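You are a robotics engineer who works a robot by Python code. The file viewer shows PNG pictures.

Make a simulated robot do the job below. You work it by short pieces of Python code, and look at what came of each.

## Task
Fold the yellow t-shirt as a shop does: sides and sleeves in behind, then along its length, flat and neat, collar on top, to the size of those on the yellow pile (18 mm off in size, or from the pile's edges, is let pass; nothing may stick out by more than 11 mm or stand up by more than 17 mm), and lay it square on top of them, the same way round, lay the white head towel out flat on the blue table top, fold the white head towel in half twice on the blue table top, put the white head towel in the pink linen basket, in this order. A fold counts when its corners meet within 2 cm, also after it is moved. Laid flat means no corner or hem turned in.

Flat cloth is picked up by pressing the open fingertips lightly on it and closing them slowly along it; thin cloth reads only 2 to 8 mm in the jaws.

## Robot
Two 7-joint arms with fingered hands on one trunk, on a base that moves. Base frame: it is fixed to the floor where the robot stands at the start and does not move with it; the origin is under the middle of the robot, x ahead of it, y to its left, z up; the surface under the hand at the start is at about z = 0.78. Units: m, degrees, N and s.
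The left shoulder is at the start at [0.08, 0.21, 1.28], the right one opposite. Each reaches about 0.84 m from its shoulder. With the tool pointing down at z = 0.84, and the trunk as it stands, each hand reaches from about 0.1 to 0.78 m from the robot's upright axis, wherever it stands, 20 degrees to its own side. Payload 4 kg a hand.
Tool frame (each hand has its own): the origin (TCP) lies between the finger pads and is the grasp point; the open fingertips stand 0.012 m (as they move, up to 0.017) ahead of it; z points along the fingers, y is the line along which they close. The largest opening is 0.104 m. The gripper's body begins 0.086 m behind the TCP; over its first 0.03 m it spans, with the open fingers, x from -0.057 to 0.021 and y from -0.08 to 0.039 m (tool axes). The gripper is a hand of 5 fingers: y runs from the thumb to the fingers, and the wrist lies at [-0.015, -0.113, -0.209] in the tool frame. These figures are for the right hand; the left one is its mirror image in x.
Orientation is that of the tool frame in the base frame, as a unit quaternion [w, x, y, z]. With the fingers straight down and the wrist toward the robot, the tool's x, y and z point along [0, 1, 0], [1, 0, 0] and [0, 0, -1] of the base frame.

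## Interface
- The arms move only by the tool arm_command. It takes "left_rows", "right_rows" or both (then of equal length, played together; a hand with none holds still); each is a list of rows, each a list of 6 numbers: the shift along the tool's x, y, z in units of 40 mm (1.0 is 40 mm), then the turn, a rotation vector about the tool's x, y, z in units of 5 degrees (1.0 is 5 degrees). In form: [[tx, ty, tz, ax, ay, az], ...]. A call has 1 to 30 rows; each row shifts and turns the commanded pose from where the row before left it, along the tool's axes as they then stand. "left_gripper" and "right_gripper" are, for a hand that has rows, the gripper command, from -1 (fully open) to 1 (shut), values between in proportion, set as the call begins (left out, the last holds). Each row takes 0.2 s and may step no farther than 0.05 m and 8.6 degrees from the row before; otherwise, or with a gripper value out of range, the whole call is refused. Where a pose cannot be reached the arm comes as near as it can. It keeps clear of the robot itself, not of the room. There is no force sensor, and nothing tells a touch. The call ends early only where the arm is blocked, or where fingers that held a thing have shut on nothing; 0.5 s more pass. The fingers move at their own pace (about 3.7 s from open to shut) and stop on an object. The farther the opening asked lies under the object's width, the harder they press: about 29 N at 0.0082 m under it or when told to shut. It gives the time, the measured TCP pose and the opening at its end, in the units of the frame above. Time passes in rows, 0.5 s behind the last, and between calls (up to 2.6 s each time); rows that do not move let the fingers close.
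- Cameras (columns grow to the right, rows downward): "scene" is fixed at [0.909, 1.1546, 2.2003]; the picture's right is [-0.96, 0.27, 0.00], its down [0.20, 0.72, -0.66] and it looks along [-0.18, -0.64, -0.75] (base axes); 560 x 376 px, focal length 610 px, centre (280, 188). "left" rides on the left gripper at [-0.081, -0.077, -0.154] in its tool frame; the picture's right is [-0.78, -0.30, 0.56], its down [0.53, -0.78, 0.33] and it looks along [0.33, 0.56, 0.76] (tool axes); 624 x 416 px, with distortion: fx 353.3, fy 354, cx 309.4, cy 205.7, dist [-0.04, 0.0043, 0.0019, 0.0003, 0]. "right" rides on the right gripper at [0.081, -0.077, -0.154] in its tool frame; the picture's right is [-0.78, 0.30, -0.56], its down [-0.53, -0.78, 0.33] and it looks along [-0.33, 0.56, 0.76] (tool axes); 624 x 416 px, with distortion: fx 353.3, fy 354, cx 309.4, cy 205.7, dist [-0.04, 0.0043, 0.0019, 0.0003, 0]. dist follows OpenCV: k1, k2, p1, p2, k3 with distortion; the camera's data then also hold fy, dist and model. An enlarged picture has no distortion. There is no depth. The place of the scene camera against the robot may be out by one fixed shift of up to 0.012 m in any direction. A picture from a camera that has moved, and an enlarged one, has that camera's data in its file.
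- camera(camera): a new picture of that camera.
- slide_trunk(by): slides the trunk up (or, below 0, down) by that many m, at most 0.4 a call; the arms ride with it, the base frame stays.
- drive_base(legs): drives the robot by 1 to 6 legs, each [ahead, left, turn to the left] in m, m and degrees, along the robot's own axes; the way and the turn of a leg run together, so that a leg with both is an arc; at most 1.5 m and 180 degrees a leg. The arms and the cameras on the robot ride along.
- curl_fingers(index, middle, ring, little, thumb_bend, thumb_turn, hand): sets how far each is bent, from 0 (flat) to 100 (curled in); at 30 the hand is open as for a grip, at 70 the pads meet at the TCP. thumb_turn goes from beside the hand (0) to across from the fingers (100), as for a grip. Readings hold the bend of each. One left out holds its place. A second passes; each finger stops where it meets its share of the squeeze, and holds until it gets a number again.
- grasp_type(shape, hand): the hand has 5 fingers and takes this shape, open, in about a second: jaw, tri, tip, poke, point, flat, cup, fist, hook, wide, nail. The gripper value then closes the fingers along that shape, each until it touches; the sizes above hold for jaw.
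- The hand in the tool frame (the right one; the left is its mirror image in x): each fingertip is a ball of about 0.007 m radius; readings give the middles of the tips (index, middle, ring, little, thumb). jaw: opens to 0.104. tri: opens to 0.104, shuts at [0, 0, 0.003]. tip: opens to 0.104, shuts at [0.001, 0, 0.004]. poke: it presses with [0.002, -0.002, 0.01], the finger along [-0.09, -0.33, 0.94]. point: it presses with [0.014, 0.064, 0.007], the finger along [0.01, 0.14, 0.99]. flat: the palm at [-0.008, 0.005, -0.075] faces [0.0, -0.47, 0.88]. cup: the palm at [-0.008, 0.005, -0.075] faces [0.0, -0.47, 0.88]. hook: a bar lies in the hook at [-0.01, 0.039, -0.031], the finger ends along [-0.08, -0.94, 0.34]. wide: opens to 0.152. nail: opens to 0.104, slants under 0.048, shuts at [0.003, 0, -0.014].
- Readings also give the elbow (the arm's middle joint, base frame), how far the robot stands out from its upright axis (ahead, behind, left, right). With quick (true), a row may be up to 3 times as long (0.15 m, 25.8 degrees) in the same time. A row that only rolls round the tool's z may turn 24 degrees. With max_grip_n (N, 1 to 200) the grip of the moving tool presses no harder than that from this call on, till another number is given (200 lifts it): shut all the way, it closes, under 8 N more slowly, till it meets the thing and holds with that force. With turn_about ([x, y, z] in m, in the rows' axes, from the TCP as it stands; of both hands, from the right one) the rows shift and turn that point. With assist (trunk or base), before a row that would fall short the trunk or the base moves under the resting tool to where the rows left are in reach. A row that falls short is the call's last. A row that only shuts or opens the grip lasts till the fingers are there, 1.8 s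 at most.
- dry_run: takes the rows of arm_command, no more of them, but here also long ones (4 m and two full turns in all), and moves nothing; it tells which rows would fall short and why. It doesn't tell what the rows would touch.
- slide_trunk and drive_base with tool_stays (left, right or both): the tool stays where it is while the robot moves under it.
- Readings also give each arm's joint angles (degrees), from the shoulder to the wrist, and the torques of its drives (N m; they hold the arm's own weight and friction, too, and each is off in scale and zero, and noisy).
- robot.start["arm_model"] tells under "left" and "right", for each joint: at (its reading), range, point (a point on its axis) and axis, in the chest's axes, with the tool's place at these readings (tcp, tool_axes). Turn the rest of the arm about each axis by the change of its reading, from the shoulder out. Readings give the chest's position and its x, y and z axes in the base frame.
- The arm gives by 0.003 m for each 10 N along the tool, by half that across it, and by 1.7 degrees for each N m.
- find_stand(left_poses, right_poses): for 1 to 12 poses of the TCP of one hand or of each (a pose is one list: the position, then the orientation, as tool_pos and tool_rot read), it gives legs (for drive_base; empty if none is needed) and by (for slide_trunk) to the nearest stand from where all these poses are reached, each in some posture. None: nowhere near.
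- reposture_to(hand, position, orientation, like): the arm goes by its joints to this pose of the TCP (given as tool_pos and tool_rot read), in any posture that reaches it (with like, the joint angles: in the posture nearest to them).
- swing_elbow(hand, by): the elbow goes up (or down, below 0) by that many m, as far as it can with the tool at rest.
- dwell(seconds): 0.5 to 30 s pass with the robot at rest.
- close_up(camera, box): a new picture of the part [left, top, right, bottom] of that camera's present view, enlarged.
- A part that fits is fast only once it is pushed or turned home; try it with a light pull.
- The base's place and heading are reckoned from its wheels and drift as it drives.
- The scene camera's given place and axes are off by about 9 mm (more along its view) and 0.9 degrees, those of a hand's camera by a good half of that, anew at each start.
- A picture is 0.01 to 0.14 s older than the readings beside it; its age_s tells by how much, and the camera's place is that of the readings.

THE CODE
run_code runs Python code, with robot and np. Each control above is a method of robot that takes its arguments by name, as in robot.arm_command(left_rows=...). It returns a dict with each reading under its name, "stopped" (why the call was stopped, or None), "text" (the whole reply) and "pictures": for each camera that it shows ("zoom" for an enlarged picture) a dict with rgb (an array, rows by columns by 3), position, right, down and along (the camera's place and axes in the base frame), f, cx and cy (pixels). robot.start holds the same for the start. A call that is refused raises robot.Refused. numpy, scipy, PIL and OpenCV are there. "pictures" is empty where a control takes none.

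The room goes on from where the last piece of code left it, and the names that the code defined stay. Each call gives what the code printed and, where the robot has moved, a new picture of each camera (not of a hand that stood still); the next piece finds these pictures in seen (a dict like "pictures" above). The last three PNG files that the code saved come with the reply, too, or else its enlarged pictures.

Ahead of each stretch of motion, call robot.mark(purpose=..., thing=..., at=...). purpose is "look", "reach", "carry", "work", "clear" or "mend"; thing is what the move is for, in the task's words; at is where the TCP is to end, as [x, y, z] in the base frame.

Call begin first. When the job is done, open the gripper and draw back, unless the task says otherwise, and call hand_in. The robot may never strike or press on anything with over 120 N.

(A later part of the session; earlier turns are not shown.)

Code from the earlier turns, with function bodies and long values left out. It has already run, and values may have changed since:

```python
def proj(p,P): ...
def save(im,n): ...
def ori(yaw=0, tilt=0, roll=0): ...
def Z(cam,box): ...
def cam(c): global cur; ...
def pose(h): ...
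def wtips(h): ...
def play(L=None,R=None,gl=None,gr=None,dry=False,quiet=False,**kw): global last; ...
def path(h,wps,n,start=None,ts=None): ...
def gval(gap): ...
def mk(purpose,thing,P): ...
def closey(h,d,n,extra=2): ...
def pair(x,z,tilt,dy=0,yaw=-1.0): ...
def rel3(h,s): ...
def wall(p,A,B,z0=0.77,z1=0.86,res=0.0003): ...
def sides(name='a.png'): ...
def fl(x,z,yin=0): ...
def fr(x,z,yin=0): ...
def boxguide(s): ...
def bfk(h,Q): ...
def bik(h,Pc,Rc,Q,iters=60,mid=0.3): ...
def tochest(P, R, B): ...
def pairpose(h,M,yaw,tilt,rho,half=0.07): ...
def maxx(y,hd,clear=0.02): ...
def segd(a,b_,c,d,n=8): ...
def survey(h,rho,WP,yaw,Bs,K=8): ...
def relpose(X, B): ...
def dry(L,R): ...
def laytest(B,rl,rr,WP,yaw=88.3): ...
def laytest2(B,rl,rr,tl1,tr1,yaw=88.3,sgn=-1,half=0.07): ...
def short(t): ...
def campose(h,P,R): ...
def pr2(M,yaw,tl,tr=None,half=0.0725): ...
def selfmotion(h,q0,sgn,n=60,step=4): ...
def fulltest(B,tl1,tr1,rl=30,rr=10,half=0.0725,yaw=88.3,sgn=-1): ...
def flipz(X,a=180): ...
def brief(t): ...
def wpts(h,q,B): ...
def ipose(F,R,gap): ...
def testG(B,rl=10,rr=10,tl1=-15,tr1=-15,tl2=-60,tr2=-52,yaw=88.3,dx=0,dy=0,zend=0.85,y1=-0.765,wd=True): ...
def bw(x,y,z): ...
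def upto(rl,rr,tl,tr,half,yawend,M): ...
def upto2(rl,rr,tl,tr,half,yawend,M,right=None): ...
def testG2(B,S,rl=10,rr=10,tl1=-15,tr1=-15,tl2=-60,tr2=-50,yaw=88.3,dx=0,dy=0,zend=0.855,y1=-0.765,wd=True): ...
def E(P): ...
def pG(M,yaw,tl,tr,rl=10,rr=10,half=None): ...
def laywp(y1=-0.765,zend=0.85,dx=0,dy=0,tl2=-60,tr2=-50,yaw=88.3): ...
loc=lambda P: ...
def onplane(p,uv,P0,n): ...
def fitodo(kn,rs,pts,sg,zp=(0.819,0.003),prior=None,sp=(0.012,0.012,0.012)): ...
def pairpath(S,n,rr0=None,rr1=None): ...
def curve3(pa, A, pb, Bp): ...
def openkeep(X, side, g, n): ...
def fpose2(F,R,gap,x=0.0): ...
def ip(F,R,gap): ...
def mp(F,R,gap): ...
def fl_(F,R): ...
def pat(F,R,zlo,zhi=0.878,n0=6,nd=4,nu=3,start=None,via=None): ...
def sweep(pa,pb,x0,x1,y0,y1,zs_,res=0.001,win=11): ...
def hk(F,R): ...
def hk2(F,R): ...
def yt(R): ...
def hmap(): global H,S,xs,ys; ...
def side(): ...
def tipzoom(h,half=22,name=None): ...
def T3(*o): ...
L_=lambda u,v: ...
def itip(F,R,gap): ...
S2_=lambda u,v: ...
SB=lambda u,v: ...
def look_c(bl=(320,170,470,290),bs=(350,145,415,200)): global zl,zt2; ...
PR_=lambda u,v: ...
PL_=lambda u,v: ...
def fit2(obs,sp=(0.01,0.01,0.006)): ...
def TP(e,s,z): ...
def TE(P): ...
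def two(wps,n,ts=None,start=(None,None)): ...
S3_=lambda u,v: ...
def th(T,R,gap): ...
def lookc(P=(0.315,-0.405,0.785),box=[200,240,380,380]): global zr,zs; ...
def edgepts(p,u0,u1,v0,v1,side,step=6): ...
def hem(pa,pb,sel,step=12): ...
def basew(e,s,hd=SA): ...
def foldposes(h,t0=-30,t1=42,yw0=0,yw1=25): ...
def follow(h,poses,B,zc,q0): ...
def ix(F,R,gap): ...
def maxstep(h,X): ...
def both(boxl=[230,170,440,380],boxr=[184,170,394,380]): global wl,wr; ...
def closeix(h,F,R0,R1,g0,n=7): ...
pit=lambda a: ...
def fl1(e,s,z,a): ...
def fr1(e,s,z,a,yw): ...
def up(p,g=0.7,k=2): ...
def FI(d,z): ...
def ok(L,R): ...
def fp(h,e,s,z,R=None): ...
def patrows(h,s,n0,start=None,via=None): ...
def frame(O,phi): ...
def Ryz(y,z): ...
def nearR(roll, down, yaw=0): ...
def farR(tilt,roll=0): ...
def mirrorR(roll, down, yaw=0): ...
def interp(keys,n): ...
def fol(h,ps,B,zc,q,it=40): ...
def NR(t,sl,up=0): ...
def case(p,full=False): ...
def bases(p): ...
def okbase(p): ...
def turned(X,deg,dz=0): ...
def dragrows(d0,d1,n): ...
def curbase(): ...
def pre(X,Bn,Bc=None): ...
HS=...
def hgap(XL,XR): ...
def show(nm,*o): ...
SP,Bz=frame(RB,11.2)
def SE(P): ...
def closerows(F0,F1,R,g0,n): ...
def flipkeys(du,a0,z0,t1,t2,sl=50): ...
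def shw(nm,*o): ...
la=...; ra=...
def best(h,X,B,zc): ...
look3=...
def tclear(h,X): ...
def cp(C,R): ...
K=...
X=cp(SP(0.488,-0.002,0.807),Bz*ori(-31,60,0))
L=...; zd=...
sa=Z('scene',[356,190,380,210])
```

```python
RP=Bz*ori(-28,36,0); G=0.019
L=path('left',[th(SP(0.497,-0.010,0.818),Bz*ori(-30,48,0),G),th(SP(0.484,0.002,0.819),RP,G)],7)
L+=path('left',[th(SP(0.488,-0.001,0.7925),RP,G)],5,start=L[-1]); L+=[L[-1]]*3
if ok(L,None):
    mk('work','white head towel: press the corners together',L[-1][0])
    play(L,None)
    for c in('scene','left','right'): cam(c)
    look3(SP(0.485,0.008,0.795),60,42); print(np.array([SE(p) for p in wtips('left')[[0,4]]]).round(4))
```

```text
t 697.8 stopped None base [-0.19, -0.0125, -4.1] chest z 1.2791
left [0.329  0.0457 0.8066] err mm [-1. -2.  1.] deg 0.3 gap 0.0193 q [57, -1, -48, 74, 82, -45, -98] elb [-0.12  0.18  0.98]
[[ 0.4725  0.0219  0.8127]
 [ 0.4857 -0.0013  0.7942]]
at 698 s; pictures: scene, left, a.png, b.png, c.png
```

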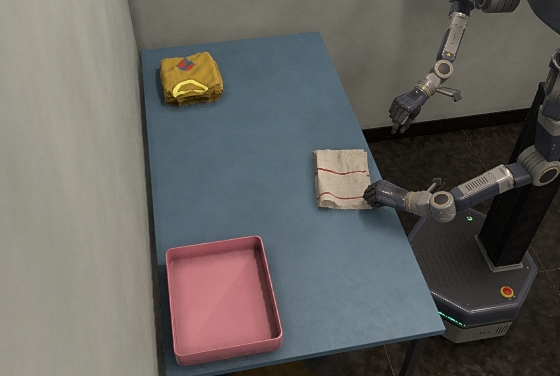

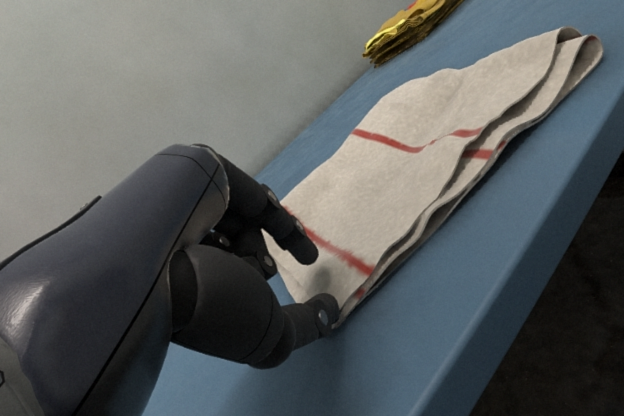

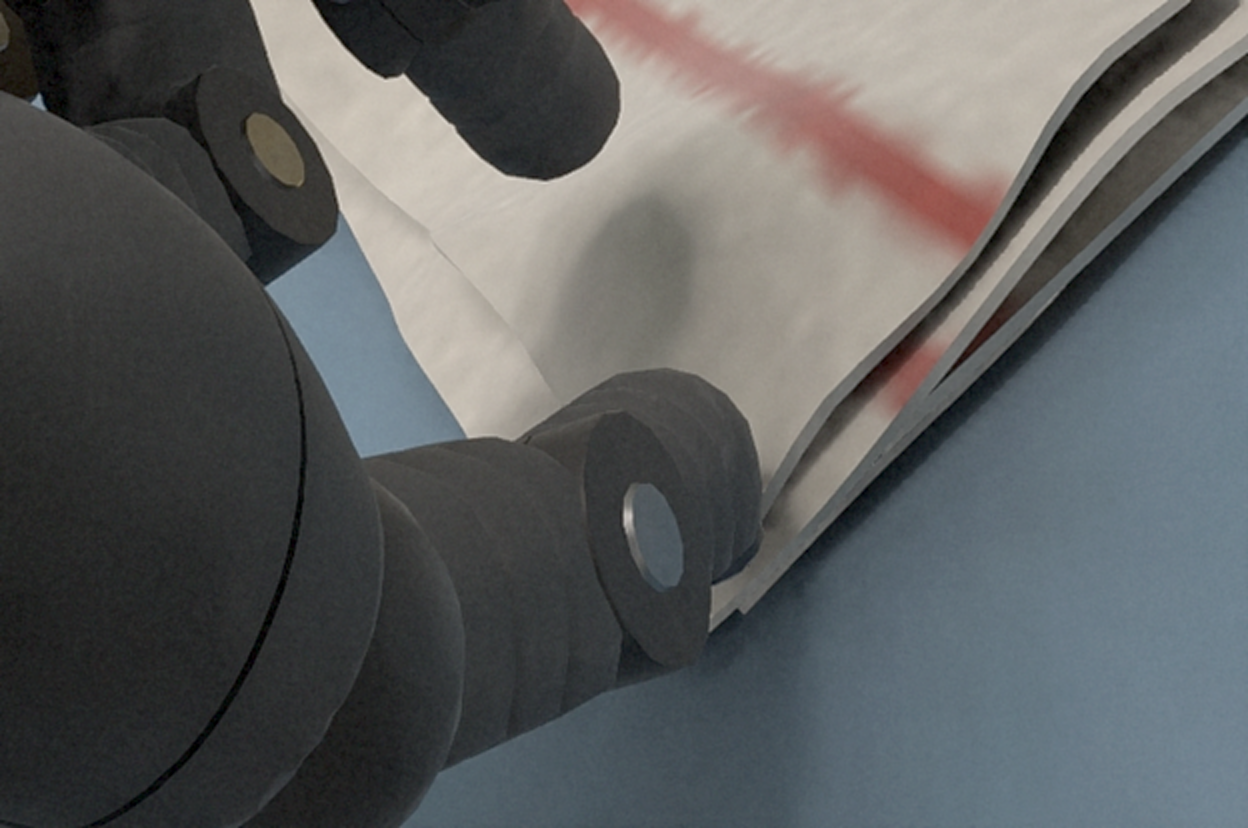

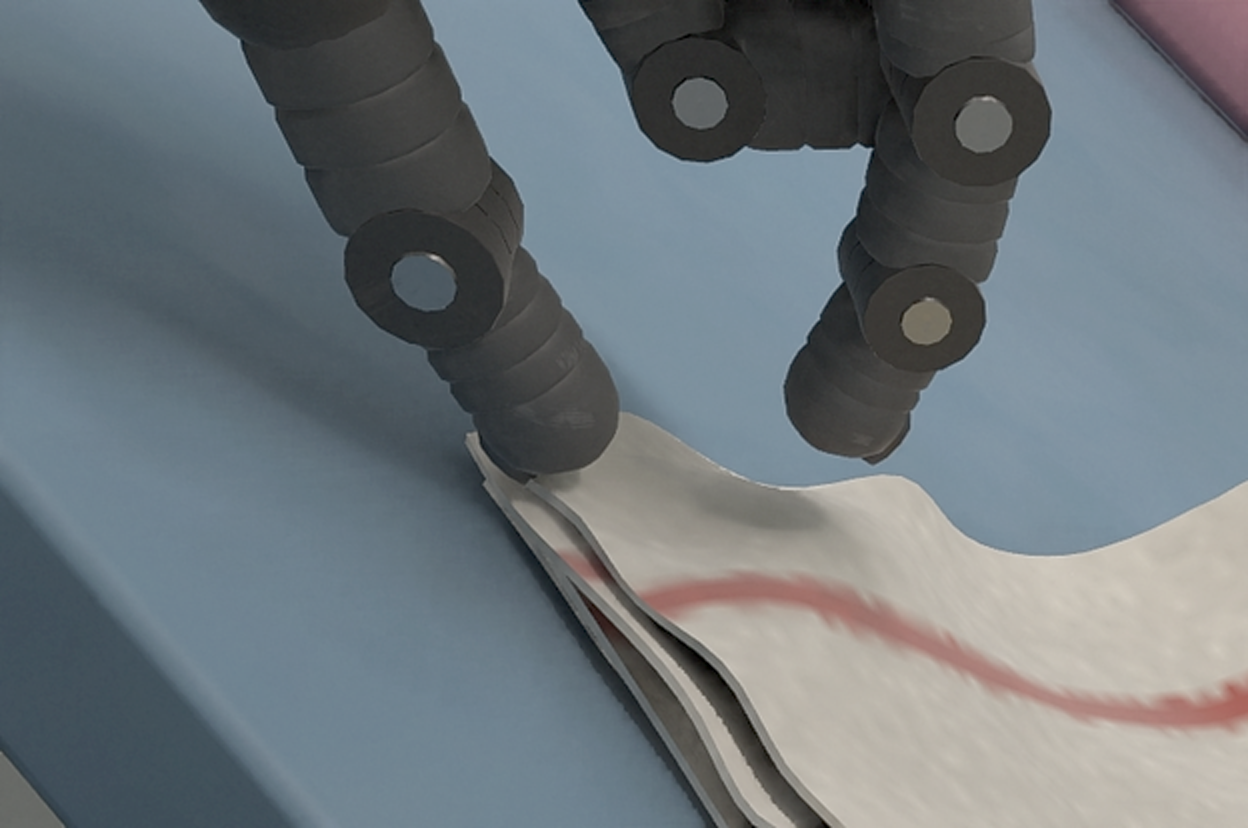

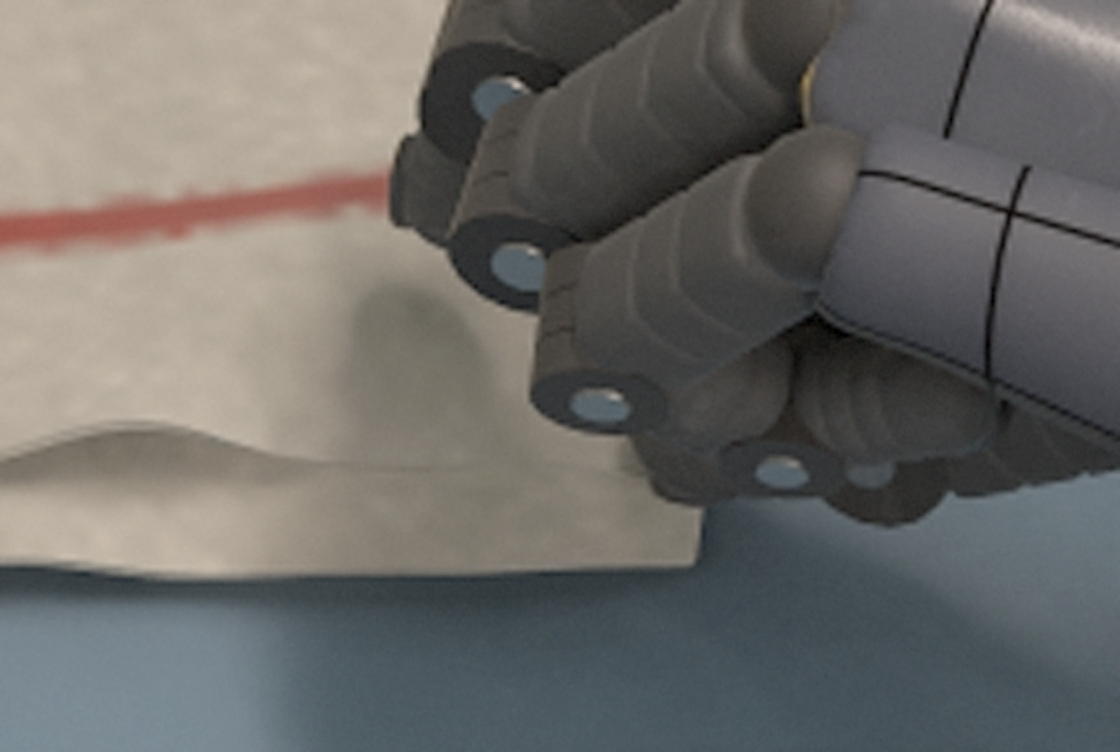

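```python
X=pose('left'); L=[X]*8+path('left',[th(SP(0.488,-0.001,0.812),RP,G),th(SP(0.480,0.008,0.832),RP,G)],5)
if ok(L,None):
    mk('clear','white head towel: lift off the corners',L[-1][0])
    play(L,None)
    for c in('scene','left','right'): cam(c)
    look3(SP(0.485,0.008,0.795),55,36)
```

```text
t 700.7 stopped None base [-0.19, -0.0125, -4.1] chest z 1.2791
left [0.3353 0.036  0.8457] err mm [-1.3 -1.7  0.6] deg 0.3 gap 0.0193 q [55, -1, -48, 81, 74, -45, -87] elb [-0.12  0.18  0.98]
at 701 s; pictures: scene, left, a.png, b.png, c.png
```

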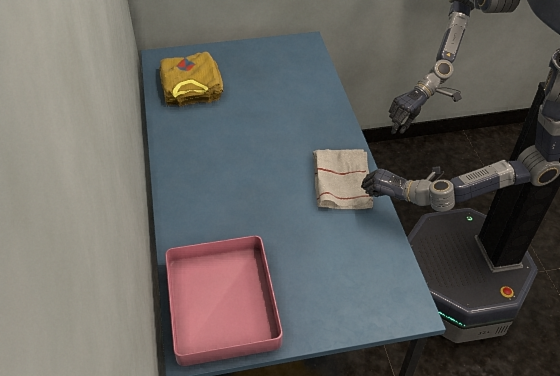

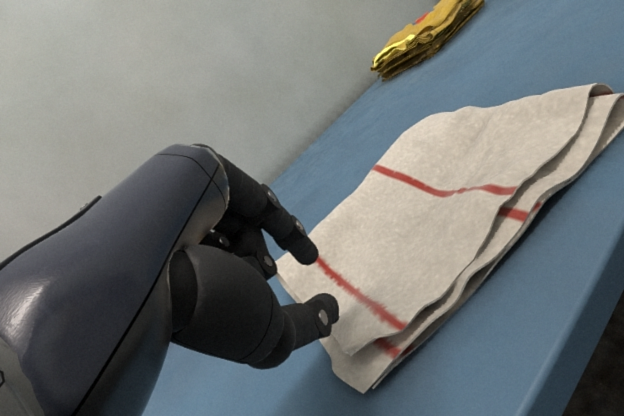

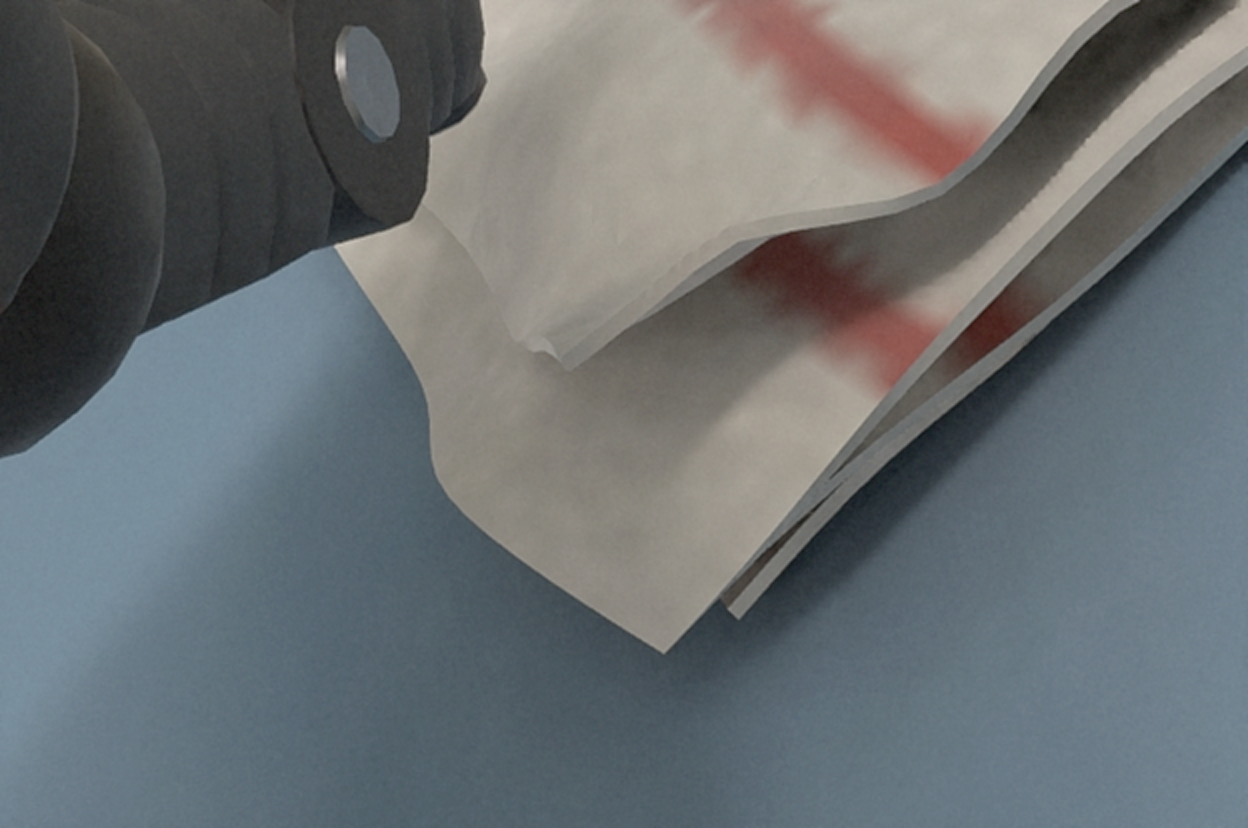

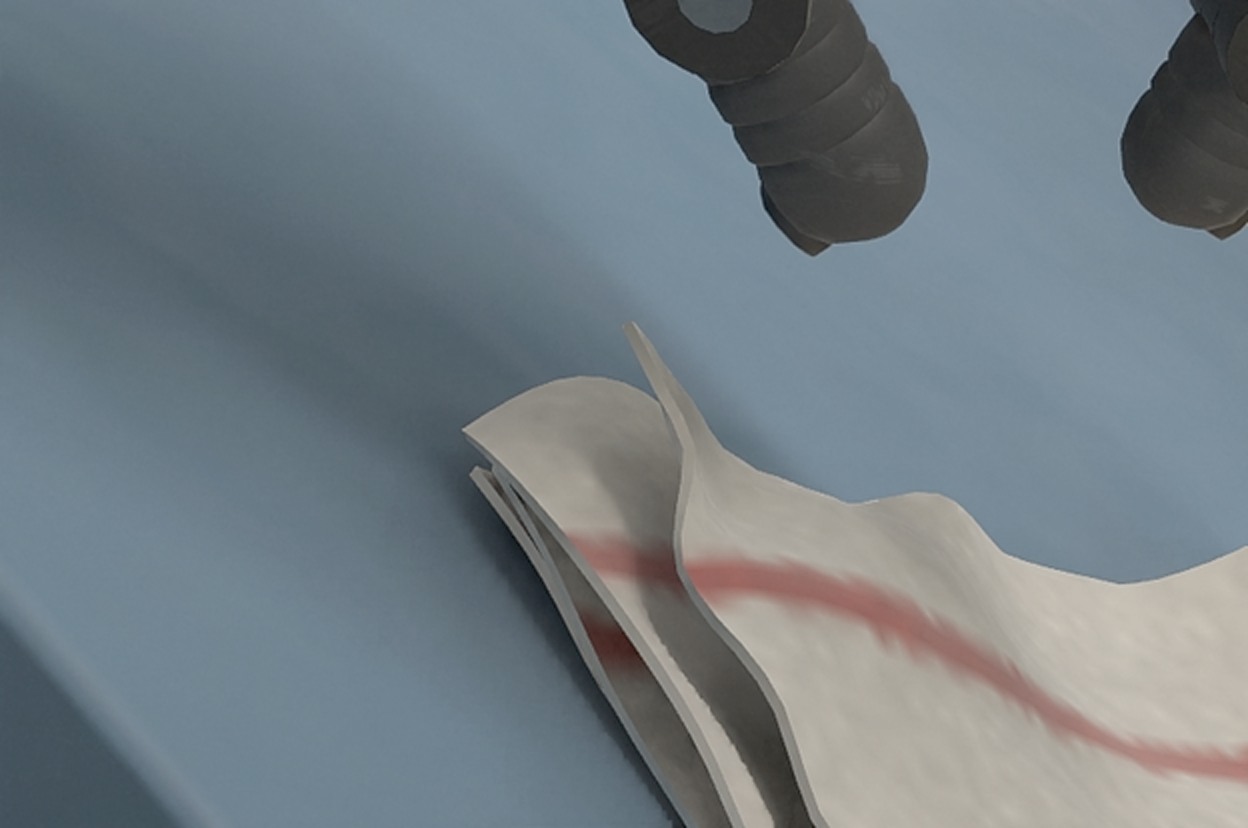

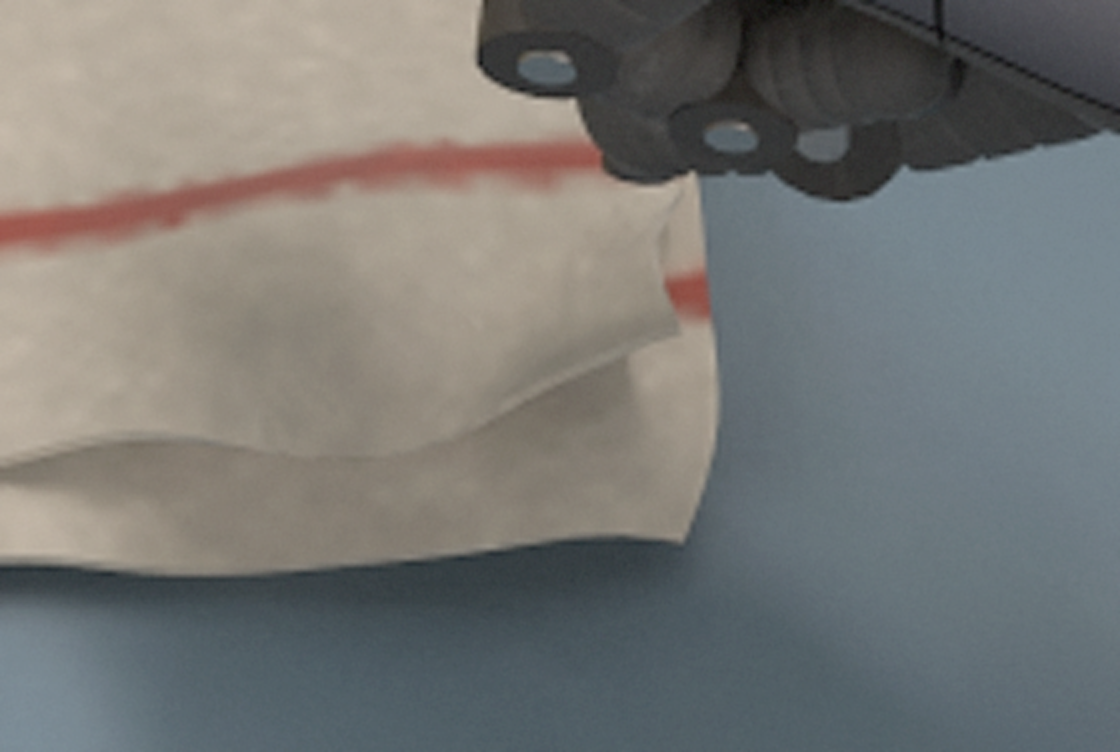

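```python
RO=shw('RO',(la,(567,364)),(ra,(629,323))); shw('RI',(la,(664,652)),(ra,(464,431))); shw('LB',(la,(738,616)),(ra,(473,472)))
RRp=Bz*ori(25,50,0); GR=0.03
XLw=cp(SP(0.535,-0.022,0.835),Bz*ori(-62,44,0)); XRw=th(SP(0.468,-0.026,0.800),RRp,GR)
L=path('left',[XLw],12)
R=path('right',[th(SP(0.41,-0.075,0.825),Bz*ori(28,44,0),GR),XRw],12)
print([round(hgap(a,b),3) for a,b in zip(L,R)][::2], min(tclear('right',X) for X in R), min(tclear('left',X) for X in L))
XRe=cp(SP(0.474,0.016,0.818),Bz*ori(25,55,0)); XLe=cp(SP(0.494,0.004,0.808),Bz*ori(-62,46,0)); print(hgap(XLe,XRe))
a=XLe[0]+XLe[1].apply(HS[:,:3]*[-1,1,1]); b=XRe[0]+XRe[1].apply(HS[:,:3]); print((np.linalg.norm(a[:,None]-b[None],axis=2)-HS[:,3][:,None]-HS[:,3][None]).round(3))
print(ok(L,R))
```

```text
RO [0.4849 0.0003 0.8065] [0.7 0.7]
RI [ 0.4942 -0.0014  0.7848] [0.8 0.8]
LB [ 0.4886 -0.0028  0.7837] [0.8 0.8]
[np.float64(0.2), np.float64(0.186), np.float64(0.157), np.float64(0.111), np.float64(0.071), np.float64(0.046)] (np.float64(0.022), 1) (np.float64(0.043), 0)
-0.0019473723010227859
[[ 0.073  0.127  0.15   0.164  0.144  0.151]
 [ 0.115  0.079  0.06   0.182  0.137  0.055]
 [ 0.134  0.053  0.016  0.177  0.125  0.013]
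 [ 0.163  0.189  0.188  0.252  0.224  0.183]
 [ 0.137  0.142  0.136  0.221  0.186  0.128]
 [ 0.13   0.051  0.026  0.169  0.116 -0.002]]
True
at 701 s; pictures: scene
```

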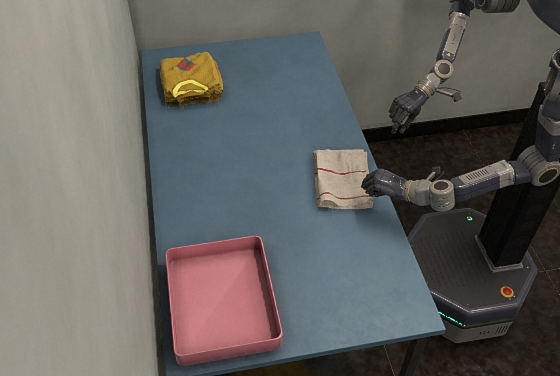

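```python
t=brief(dry(L+interp([XLw,XLe],5)[1:],R+interp([XRw,XRe],5)[1:])); print(t)
if t=='OK':
    mk('mend','white head towel: curled top corner',XRw[0])
    play(L,R,gl=1,gr=gval(GR))
    for c in('scene','left','right'): cam(c)
    look3(SP(0.478,0.0,0.80),55,55)
    print(np.array([SE(p) for p in wtips('right')[[0,4]]]).round(4),proj(la,wtips('right')[4])*2,proj(ra,wtips('right')[4])*2)
```

```text
OK
t 704.3 stopped None base [-0.19, -0.0125, -4.1] chest z 1.2799
left [0.3131 0.1081 0.839 ] err mm [-0.9 -1.3  0.2] deg 0.2 gap 0.0 q [48, 28, -44, 46, 103, -85, -112] elb [-0.01  0.29  1.01]
right [0.3031 0.0432 0.8198] err mm [-0.7 -1.8 -0.1] deg 0.3 gap 0.032 q [-78, 8, 31, 58, -123, -40, 128] elb [-0.13 -0.2   0.98]
[[ 0.479   0.0006  0.834 ]
 [ 0.4665 -0.0265  0.802 ]] [875.51947207 257.01202862] [710.27594153 583.45941582]
at 704 s; pictures: scene, right, left, a.png, b.png, c.png
```

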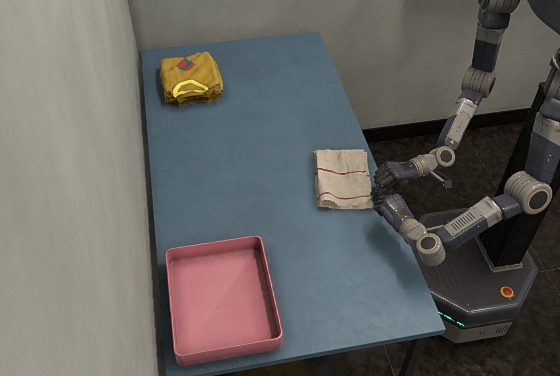

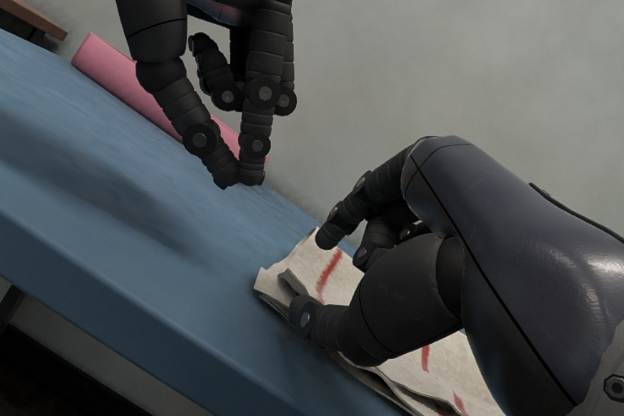

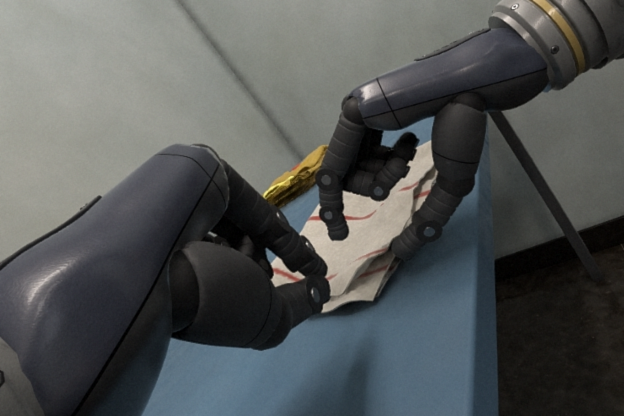

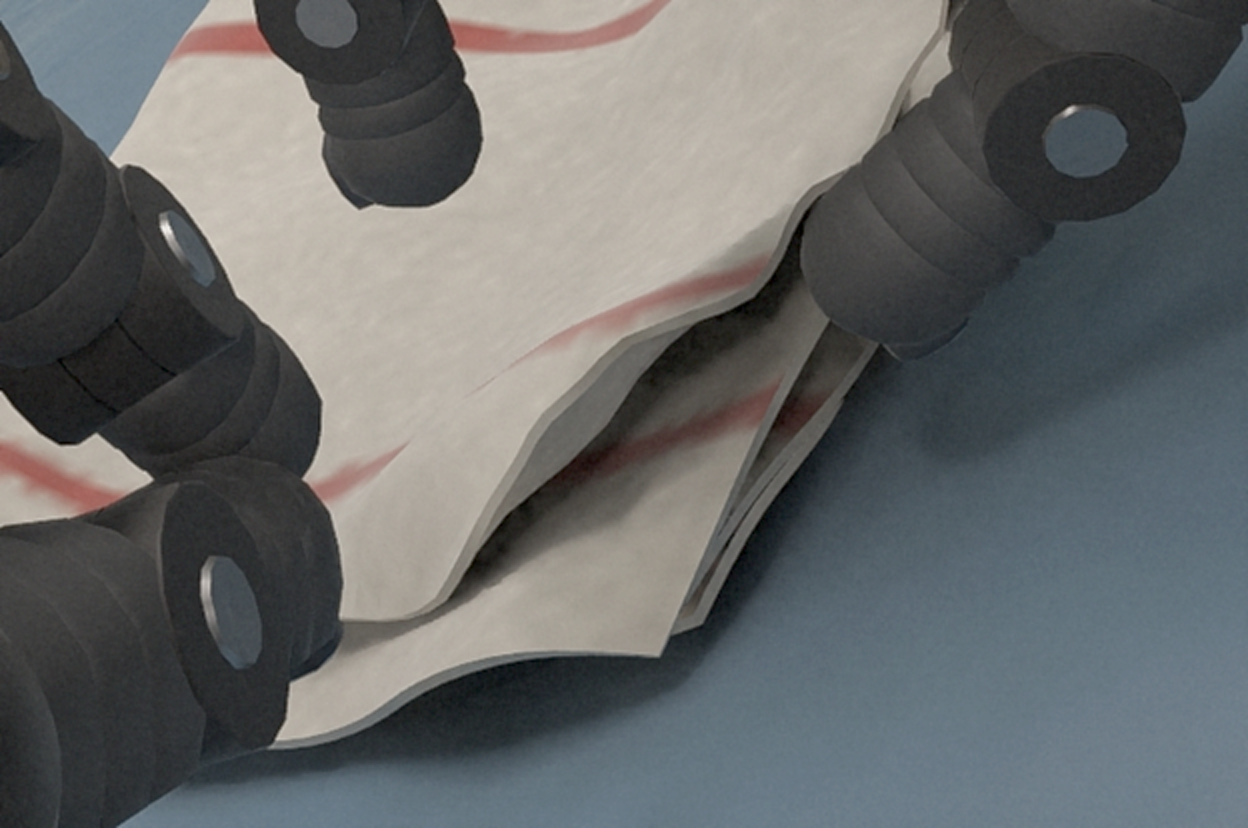

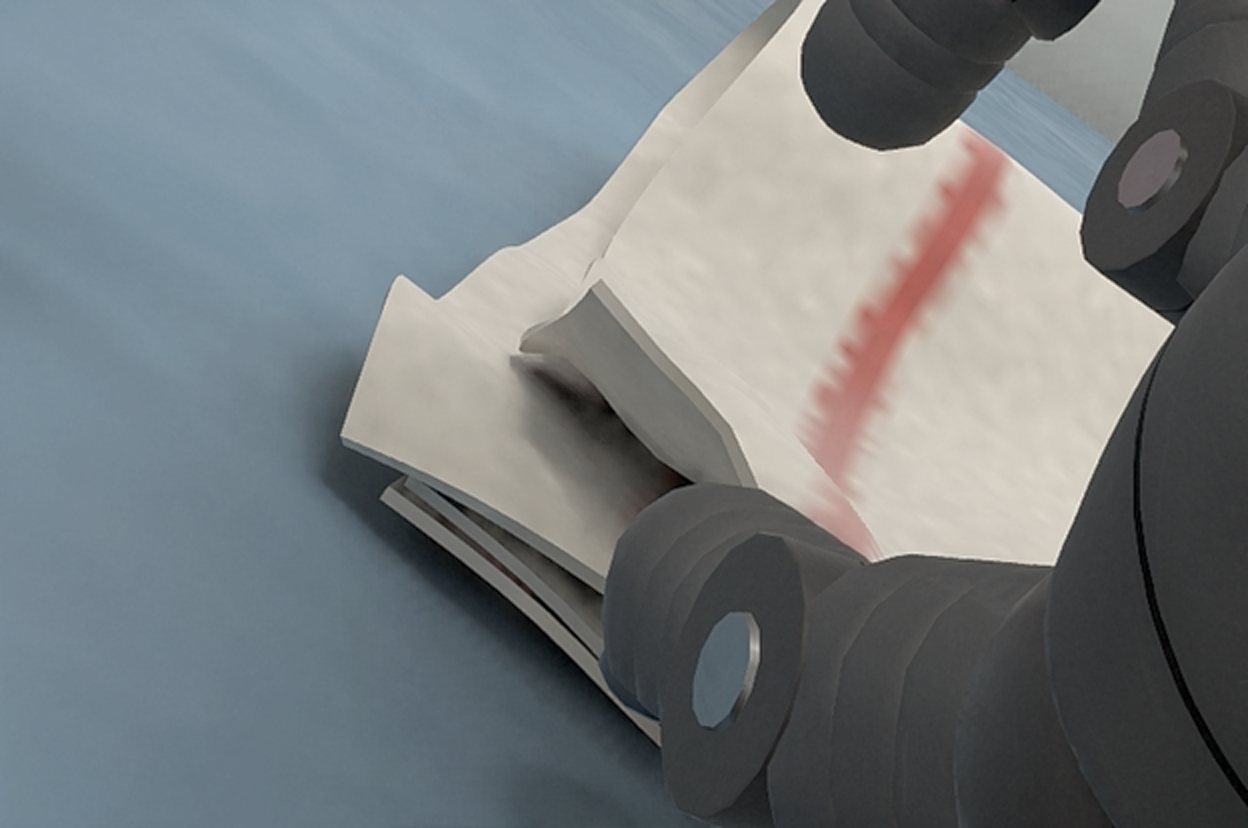

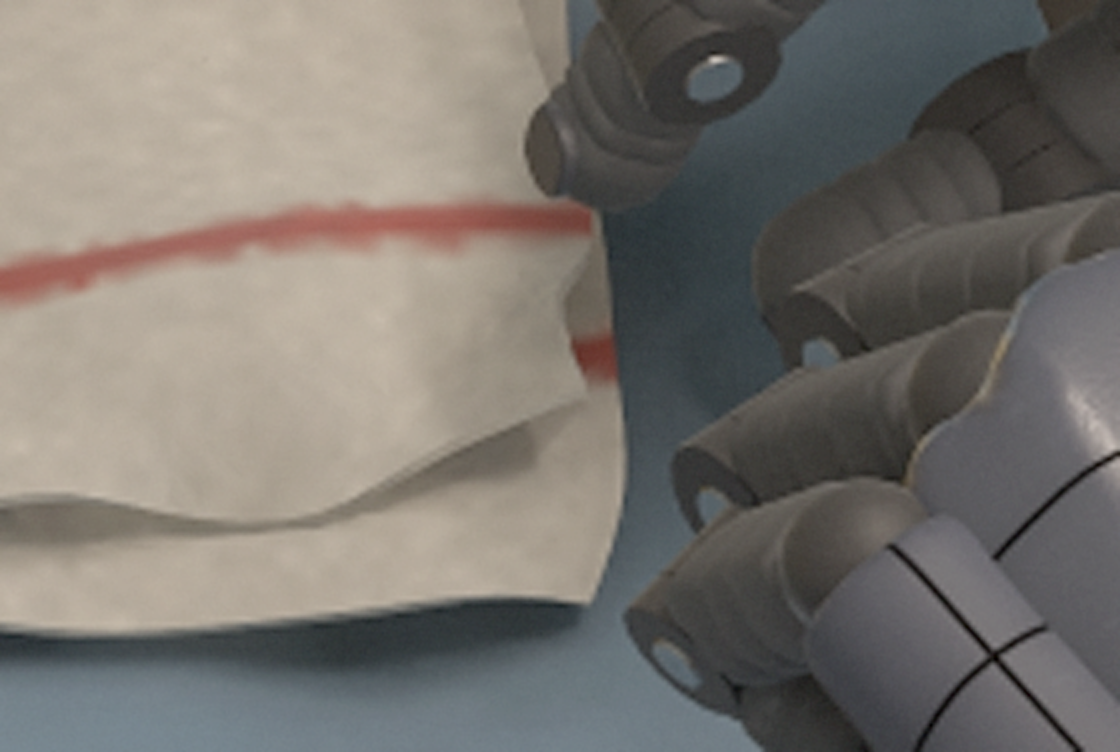

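```python
shw('ball',(la,(890,255)),(ra,(708,590))); shw('tip',(la,(540,420)),(ra,(600,283))); shw('kink',(la,(625,342)),(ra,(730,430))); shw('RI',(la,(661,655)),(ra,(342,438)))
for P,e_ in curve3(la,np.array([(700,570),(740,480),(775,400)])/2,ra,np.array([(342,438),(420,478),(520,538),(603,590),(700,650)])/2): print('inner near hem',SE(P).round(4),e_)
R=path('right',[th(SP(0.4755,-0.010,0.7965),RRp,GR),th(SP(0.476,0.002,0.7958),RRp,GR),th(SP(0.4735,0.012,0.7985),RRp,GR)],9)
if ok(None,R):
    play(None,R)
    for c in('scene','left','right'): cam(c)
    look3(SP(0.476,0.008,0.803),50,50)
    print(np.array([SE(p) for p in wtips('right')[[0,4]]]).round(4),proj(la,wtips('right')[4])*2,proj(ra,wtips('right')[4])*2)
```

```text
ball [ 0.4665 -0.028   0.8019] [0.1 0.1]
tip [0.486  0.0008 0.8068] [0.2 0.2]
kink [0.4711 0.0008 0.8037] [0.2 0.2]
RI [ 0.4951 -0.0025  0.7854] [0.1 0.1]
inner near hem [ 0.4875 -0.0054  0.7879] 0.0
inner near hem [ 0.4774 -0.0064  0.7895] 0.0
inner near hem [ 0.4674 -0.0068  0.7907] 0.0
t 706.6 stopped None base [-0.19, -0.0125, -4.1] chest z 1.28
right [0.3409 0.0392 0.8181] err mm [-0.9 -1.5 -0.3] deg 0.2 gap 0.032 q [-71, 13, 34, 52, -136, -35, 136] elb [-0.11 -0.18  0.98]
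[[0.4847 0.0382 0.8323]
 [0.4722 0.0112 0.8003]] [637.29473529 418.09899226] [658.66532252 470.38393819]
at 707 s; pictures: scene, right, a.png, b.png, c.png
```

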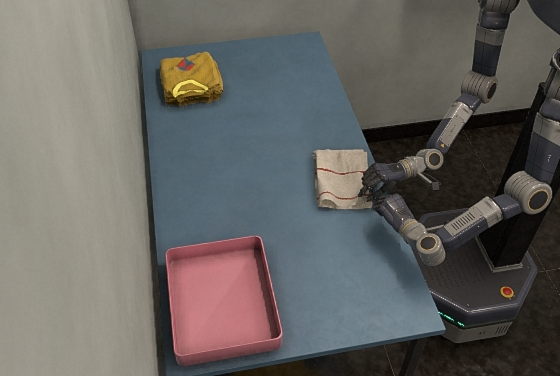

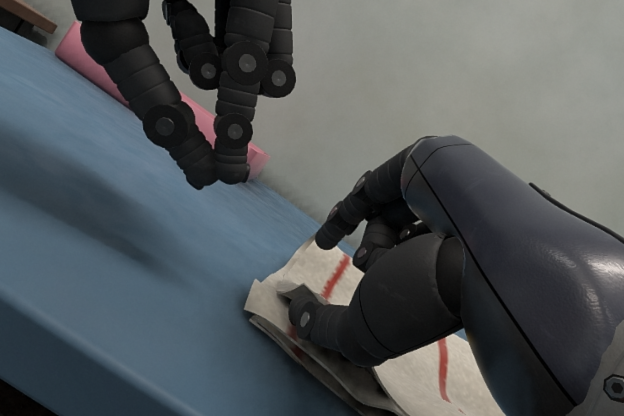

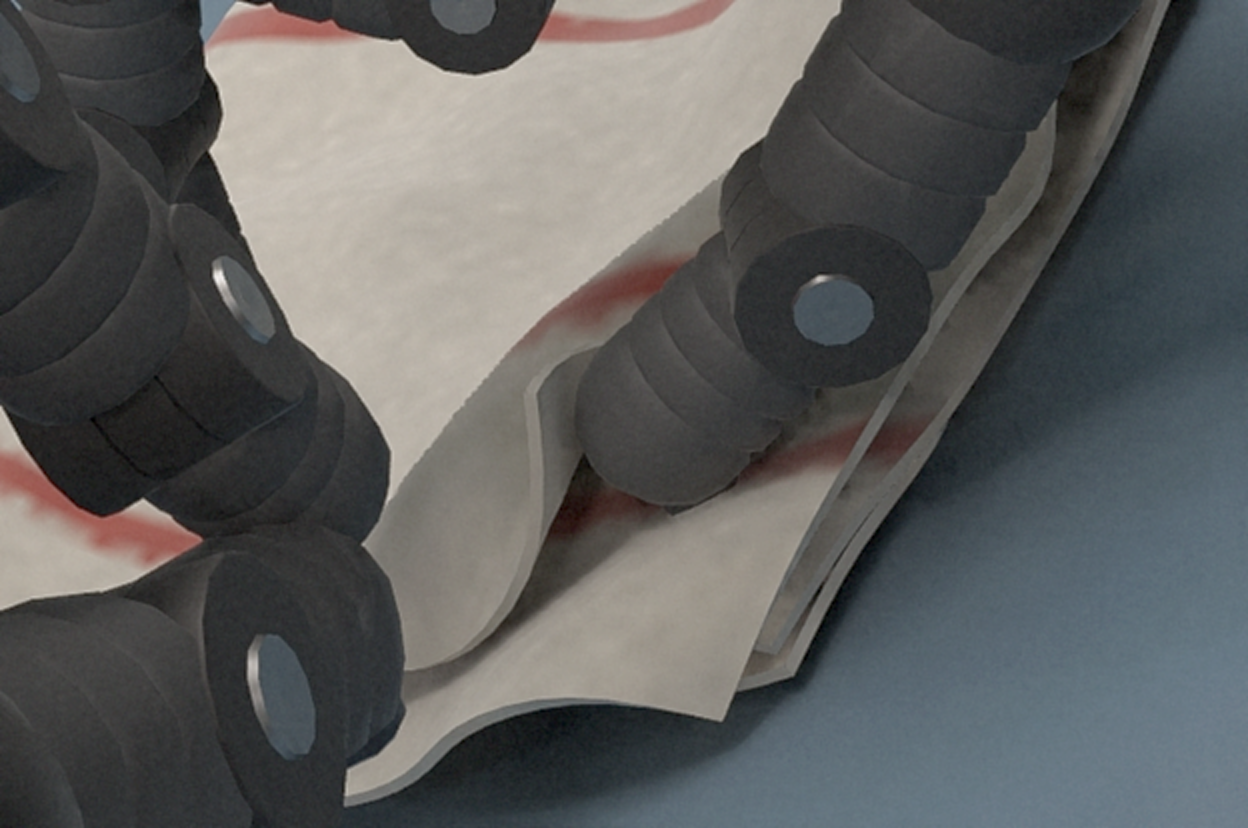

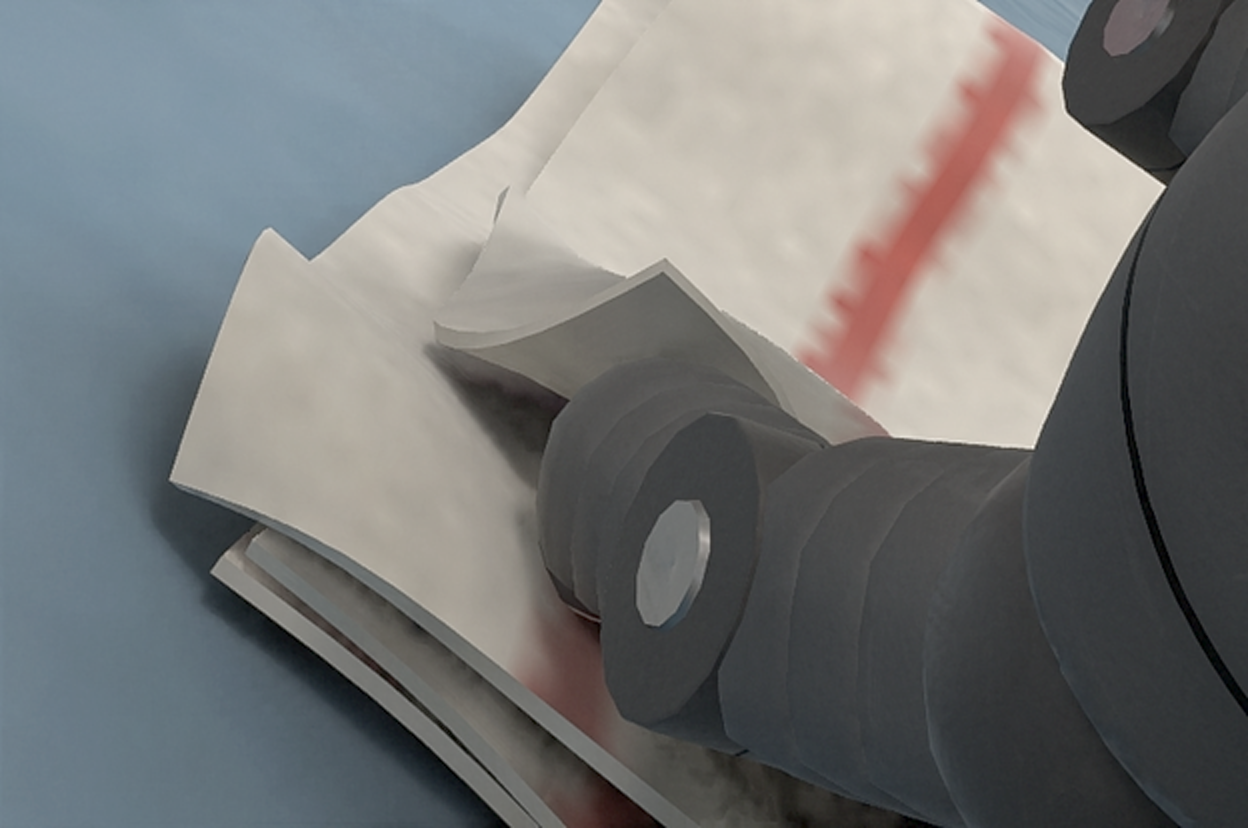

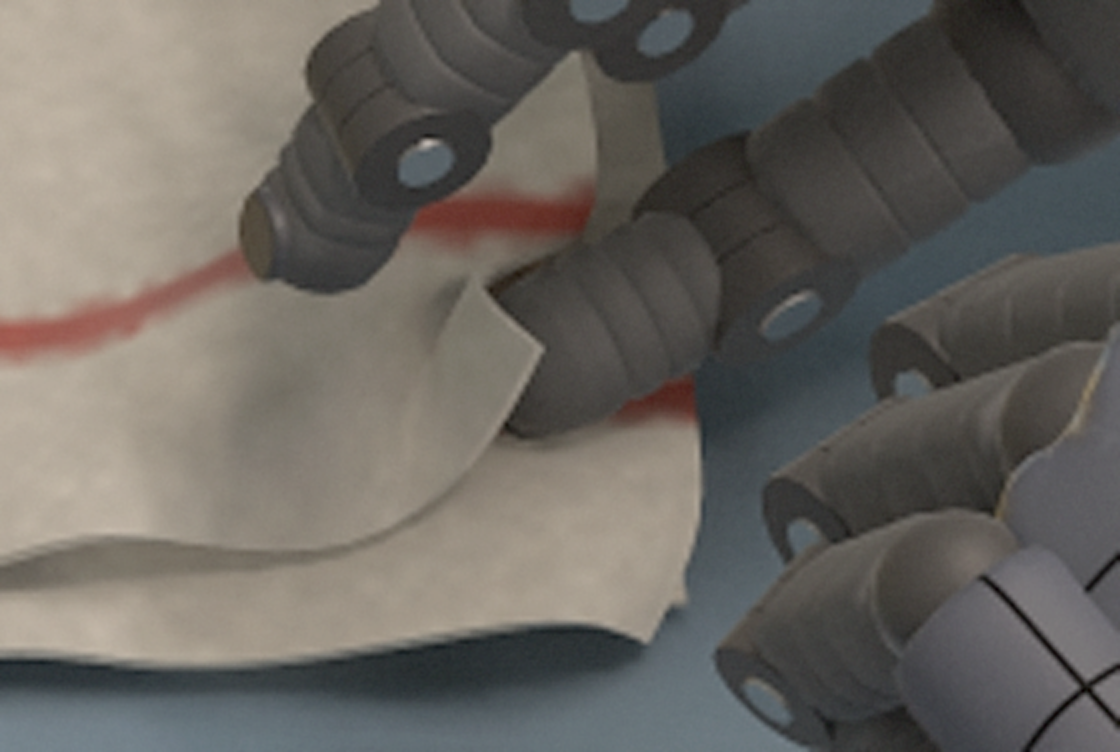

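```python
RC=Bz*ori(-42,46,0); GC=0.024
R=path('right',[th(SP(0.470,-0.012,0.800),RRp,GR),th(SP(0.44,-0.05,0.82),Bz*ori(30,46,0),GR),(TP(-0.045,0.05,0.855),ori(28,32,0))],14,ts=[0,0.3,0.58,1])
L=[pose('left')]*5+path('left',[th(SP(0.512,-0.026,0.805),RC,GC)],9)
print([round(hgap(a,b),3) for a,b in zip(L,R)][::2], min(tclear('right',X) for X in R), min(tclear('left',X) for X in L))
if ok(L,R):
    mk('mend','white head towel: curled top corner',L[-1][0])
    play(L,R,gl=gval(GC))
    for c in('scene','left','right'): cam(c)
    look3(SP(0.488,0.0,0.80),55,45)
    print(np.array([SE(p) for p in wtips('left')[[0,4]]]).round(4),proj(la,wtips('left')[4])*2,proj(ra,wtips('left')[4])*2)
```

```text
[np.float64(0.045), np.float64(0.042), np.float64(0.041), np.float64(0.05), np.float64(0.079), np.float64(0.132), np.float64(0.183)] (np.float64(0.021), 1) (np.float64(0.026), 1)
t 710.4 stopped None base [-0.19, -0.0125, -4.1] chest z 1.2802
left [0.308  0.074  0.8224] err mm [-1.2 -1.9  0.6] deg 0.4 gap 0.023 q [57, 7, -41, 63, 96, -69, -111] elb [-0.09  0.22  0.98]
right [ 0.1938 -0.1189  0.8543] err mm [-0.8 -1.5 -0.7] deg 0.1 gap 0.032 q [-82, -41, 30, 104, -69, -17, 97] elb [-0.18 -0.43  1.07]
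[[ 0.49   -0.005   0.8339]
 [ 0.5097 -0.0271  0.8064]] [539.73872038 595.12915965] [365.8617349  195.75295373]
at 710 s; pictures: scene, right, left, a.png, b.png, c.png
```

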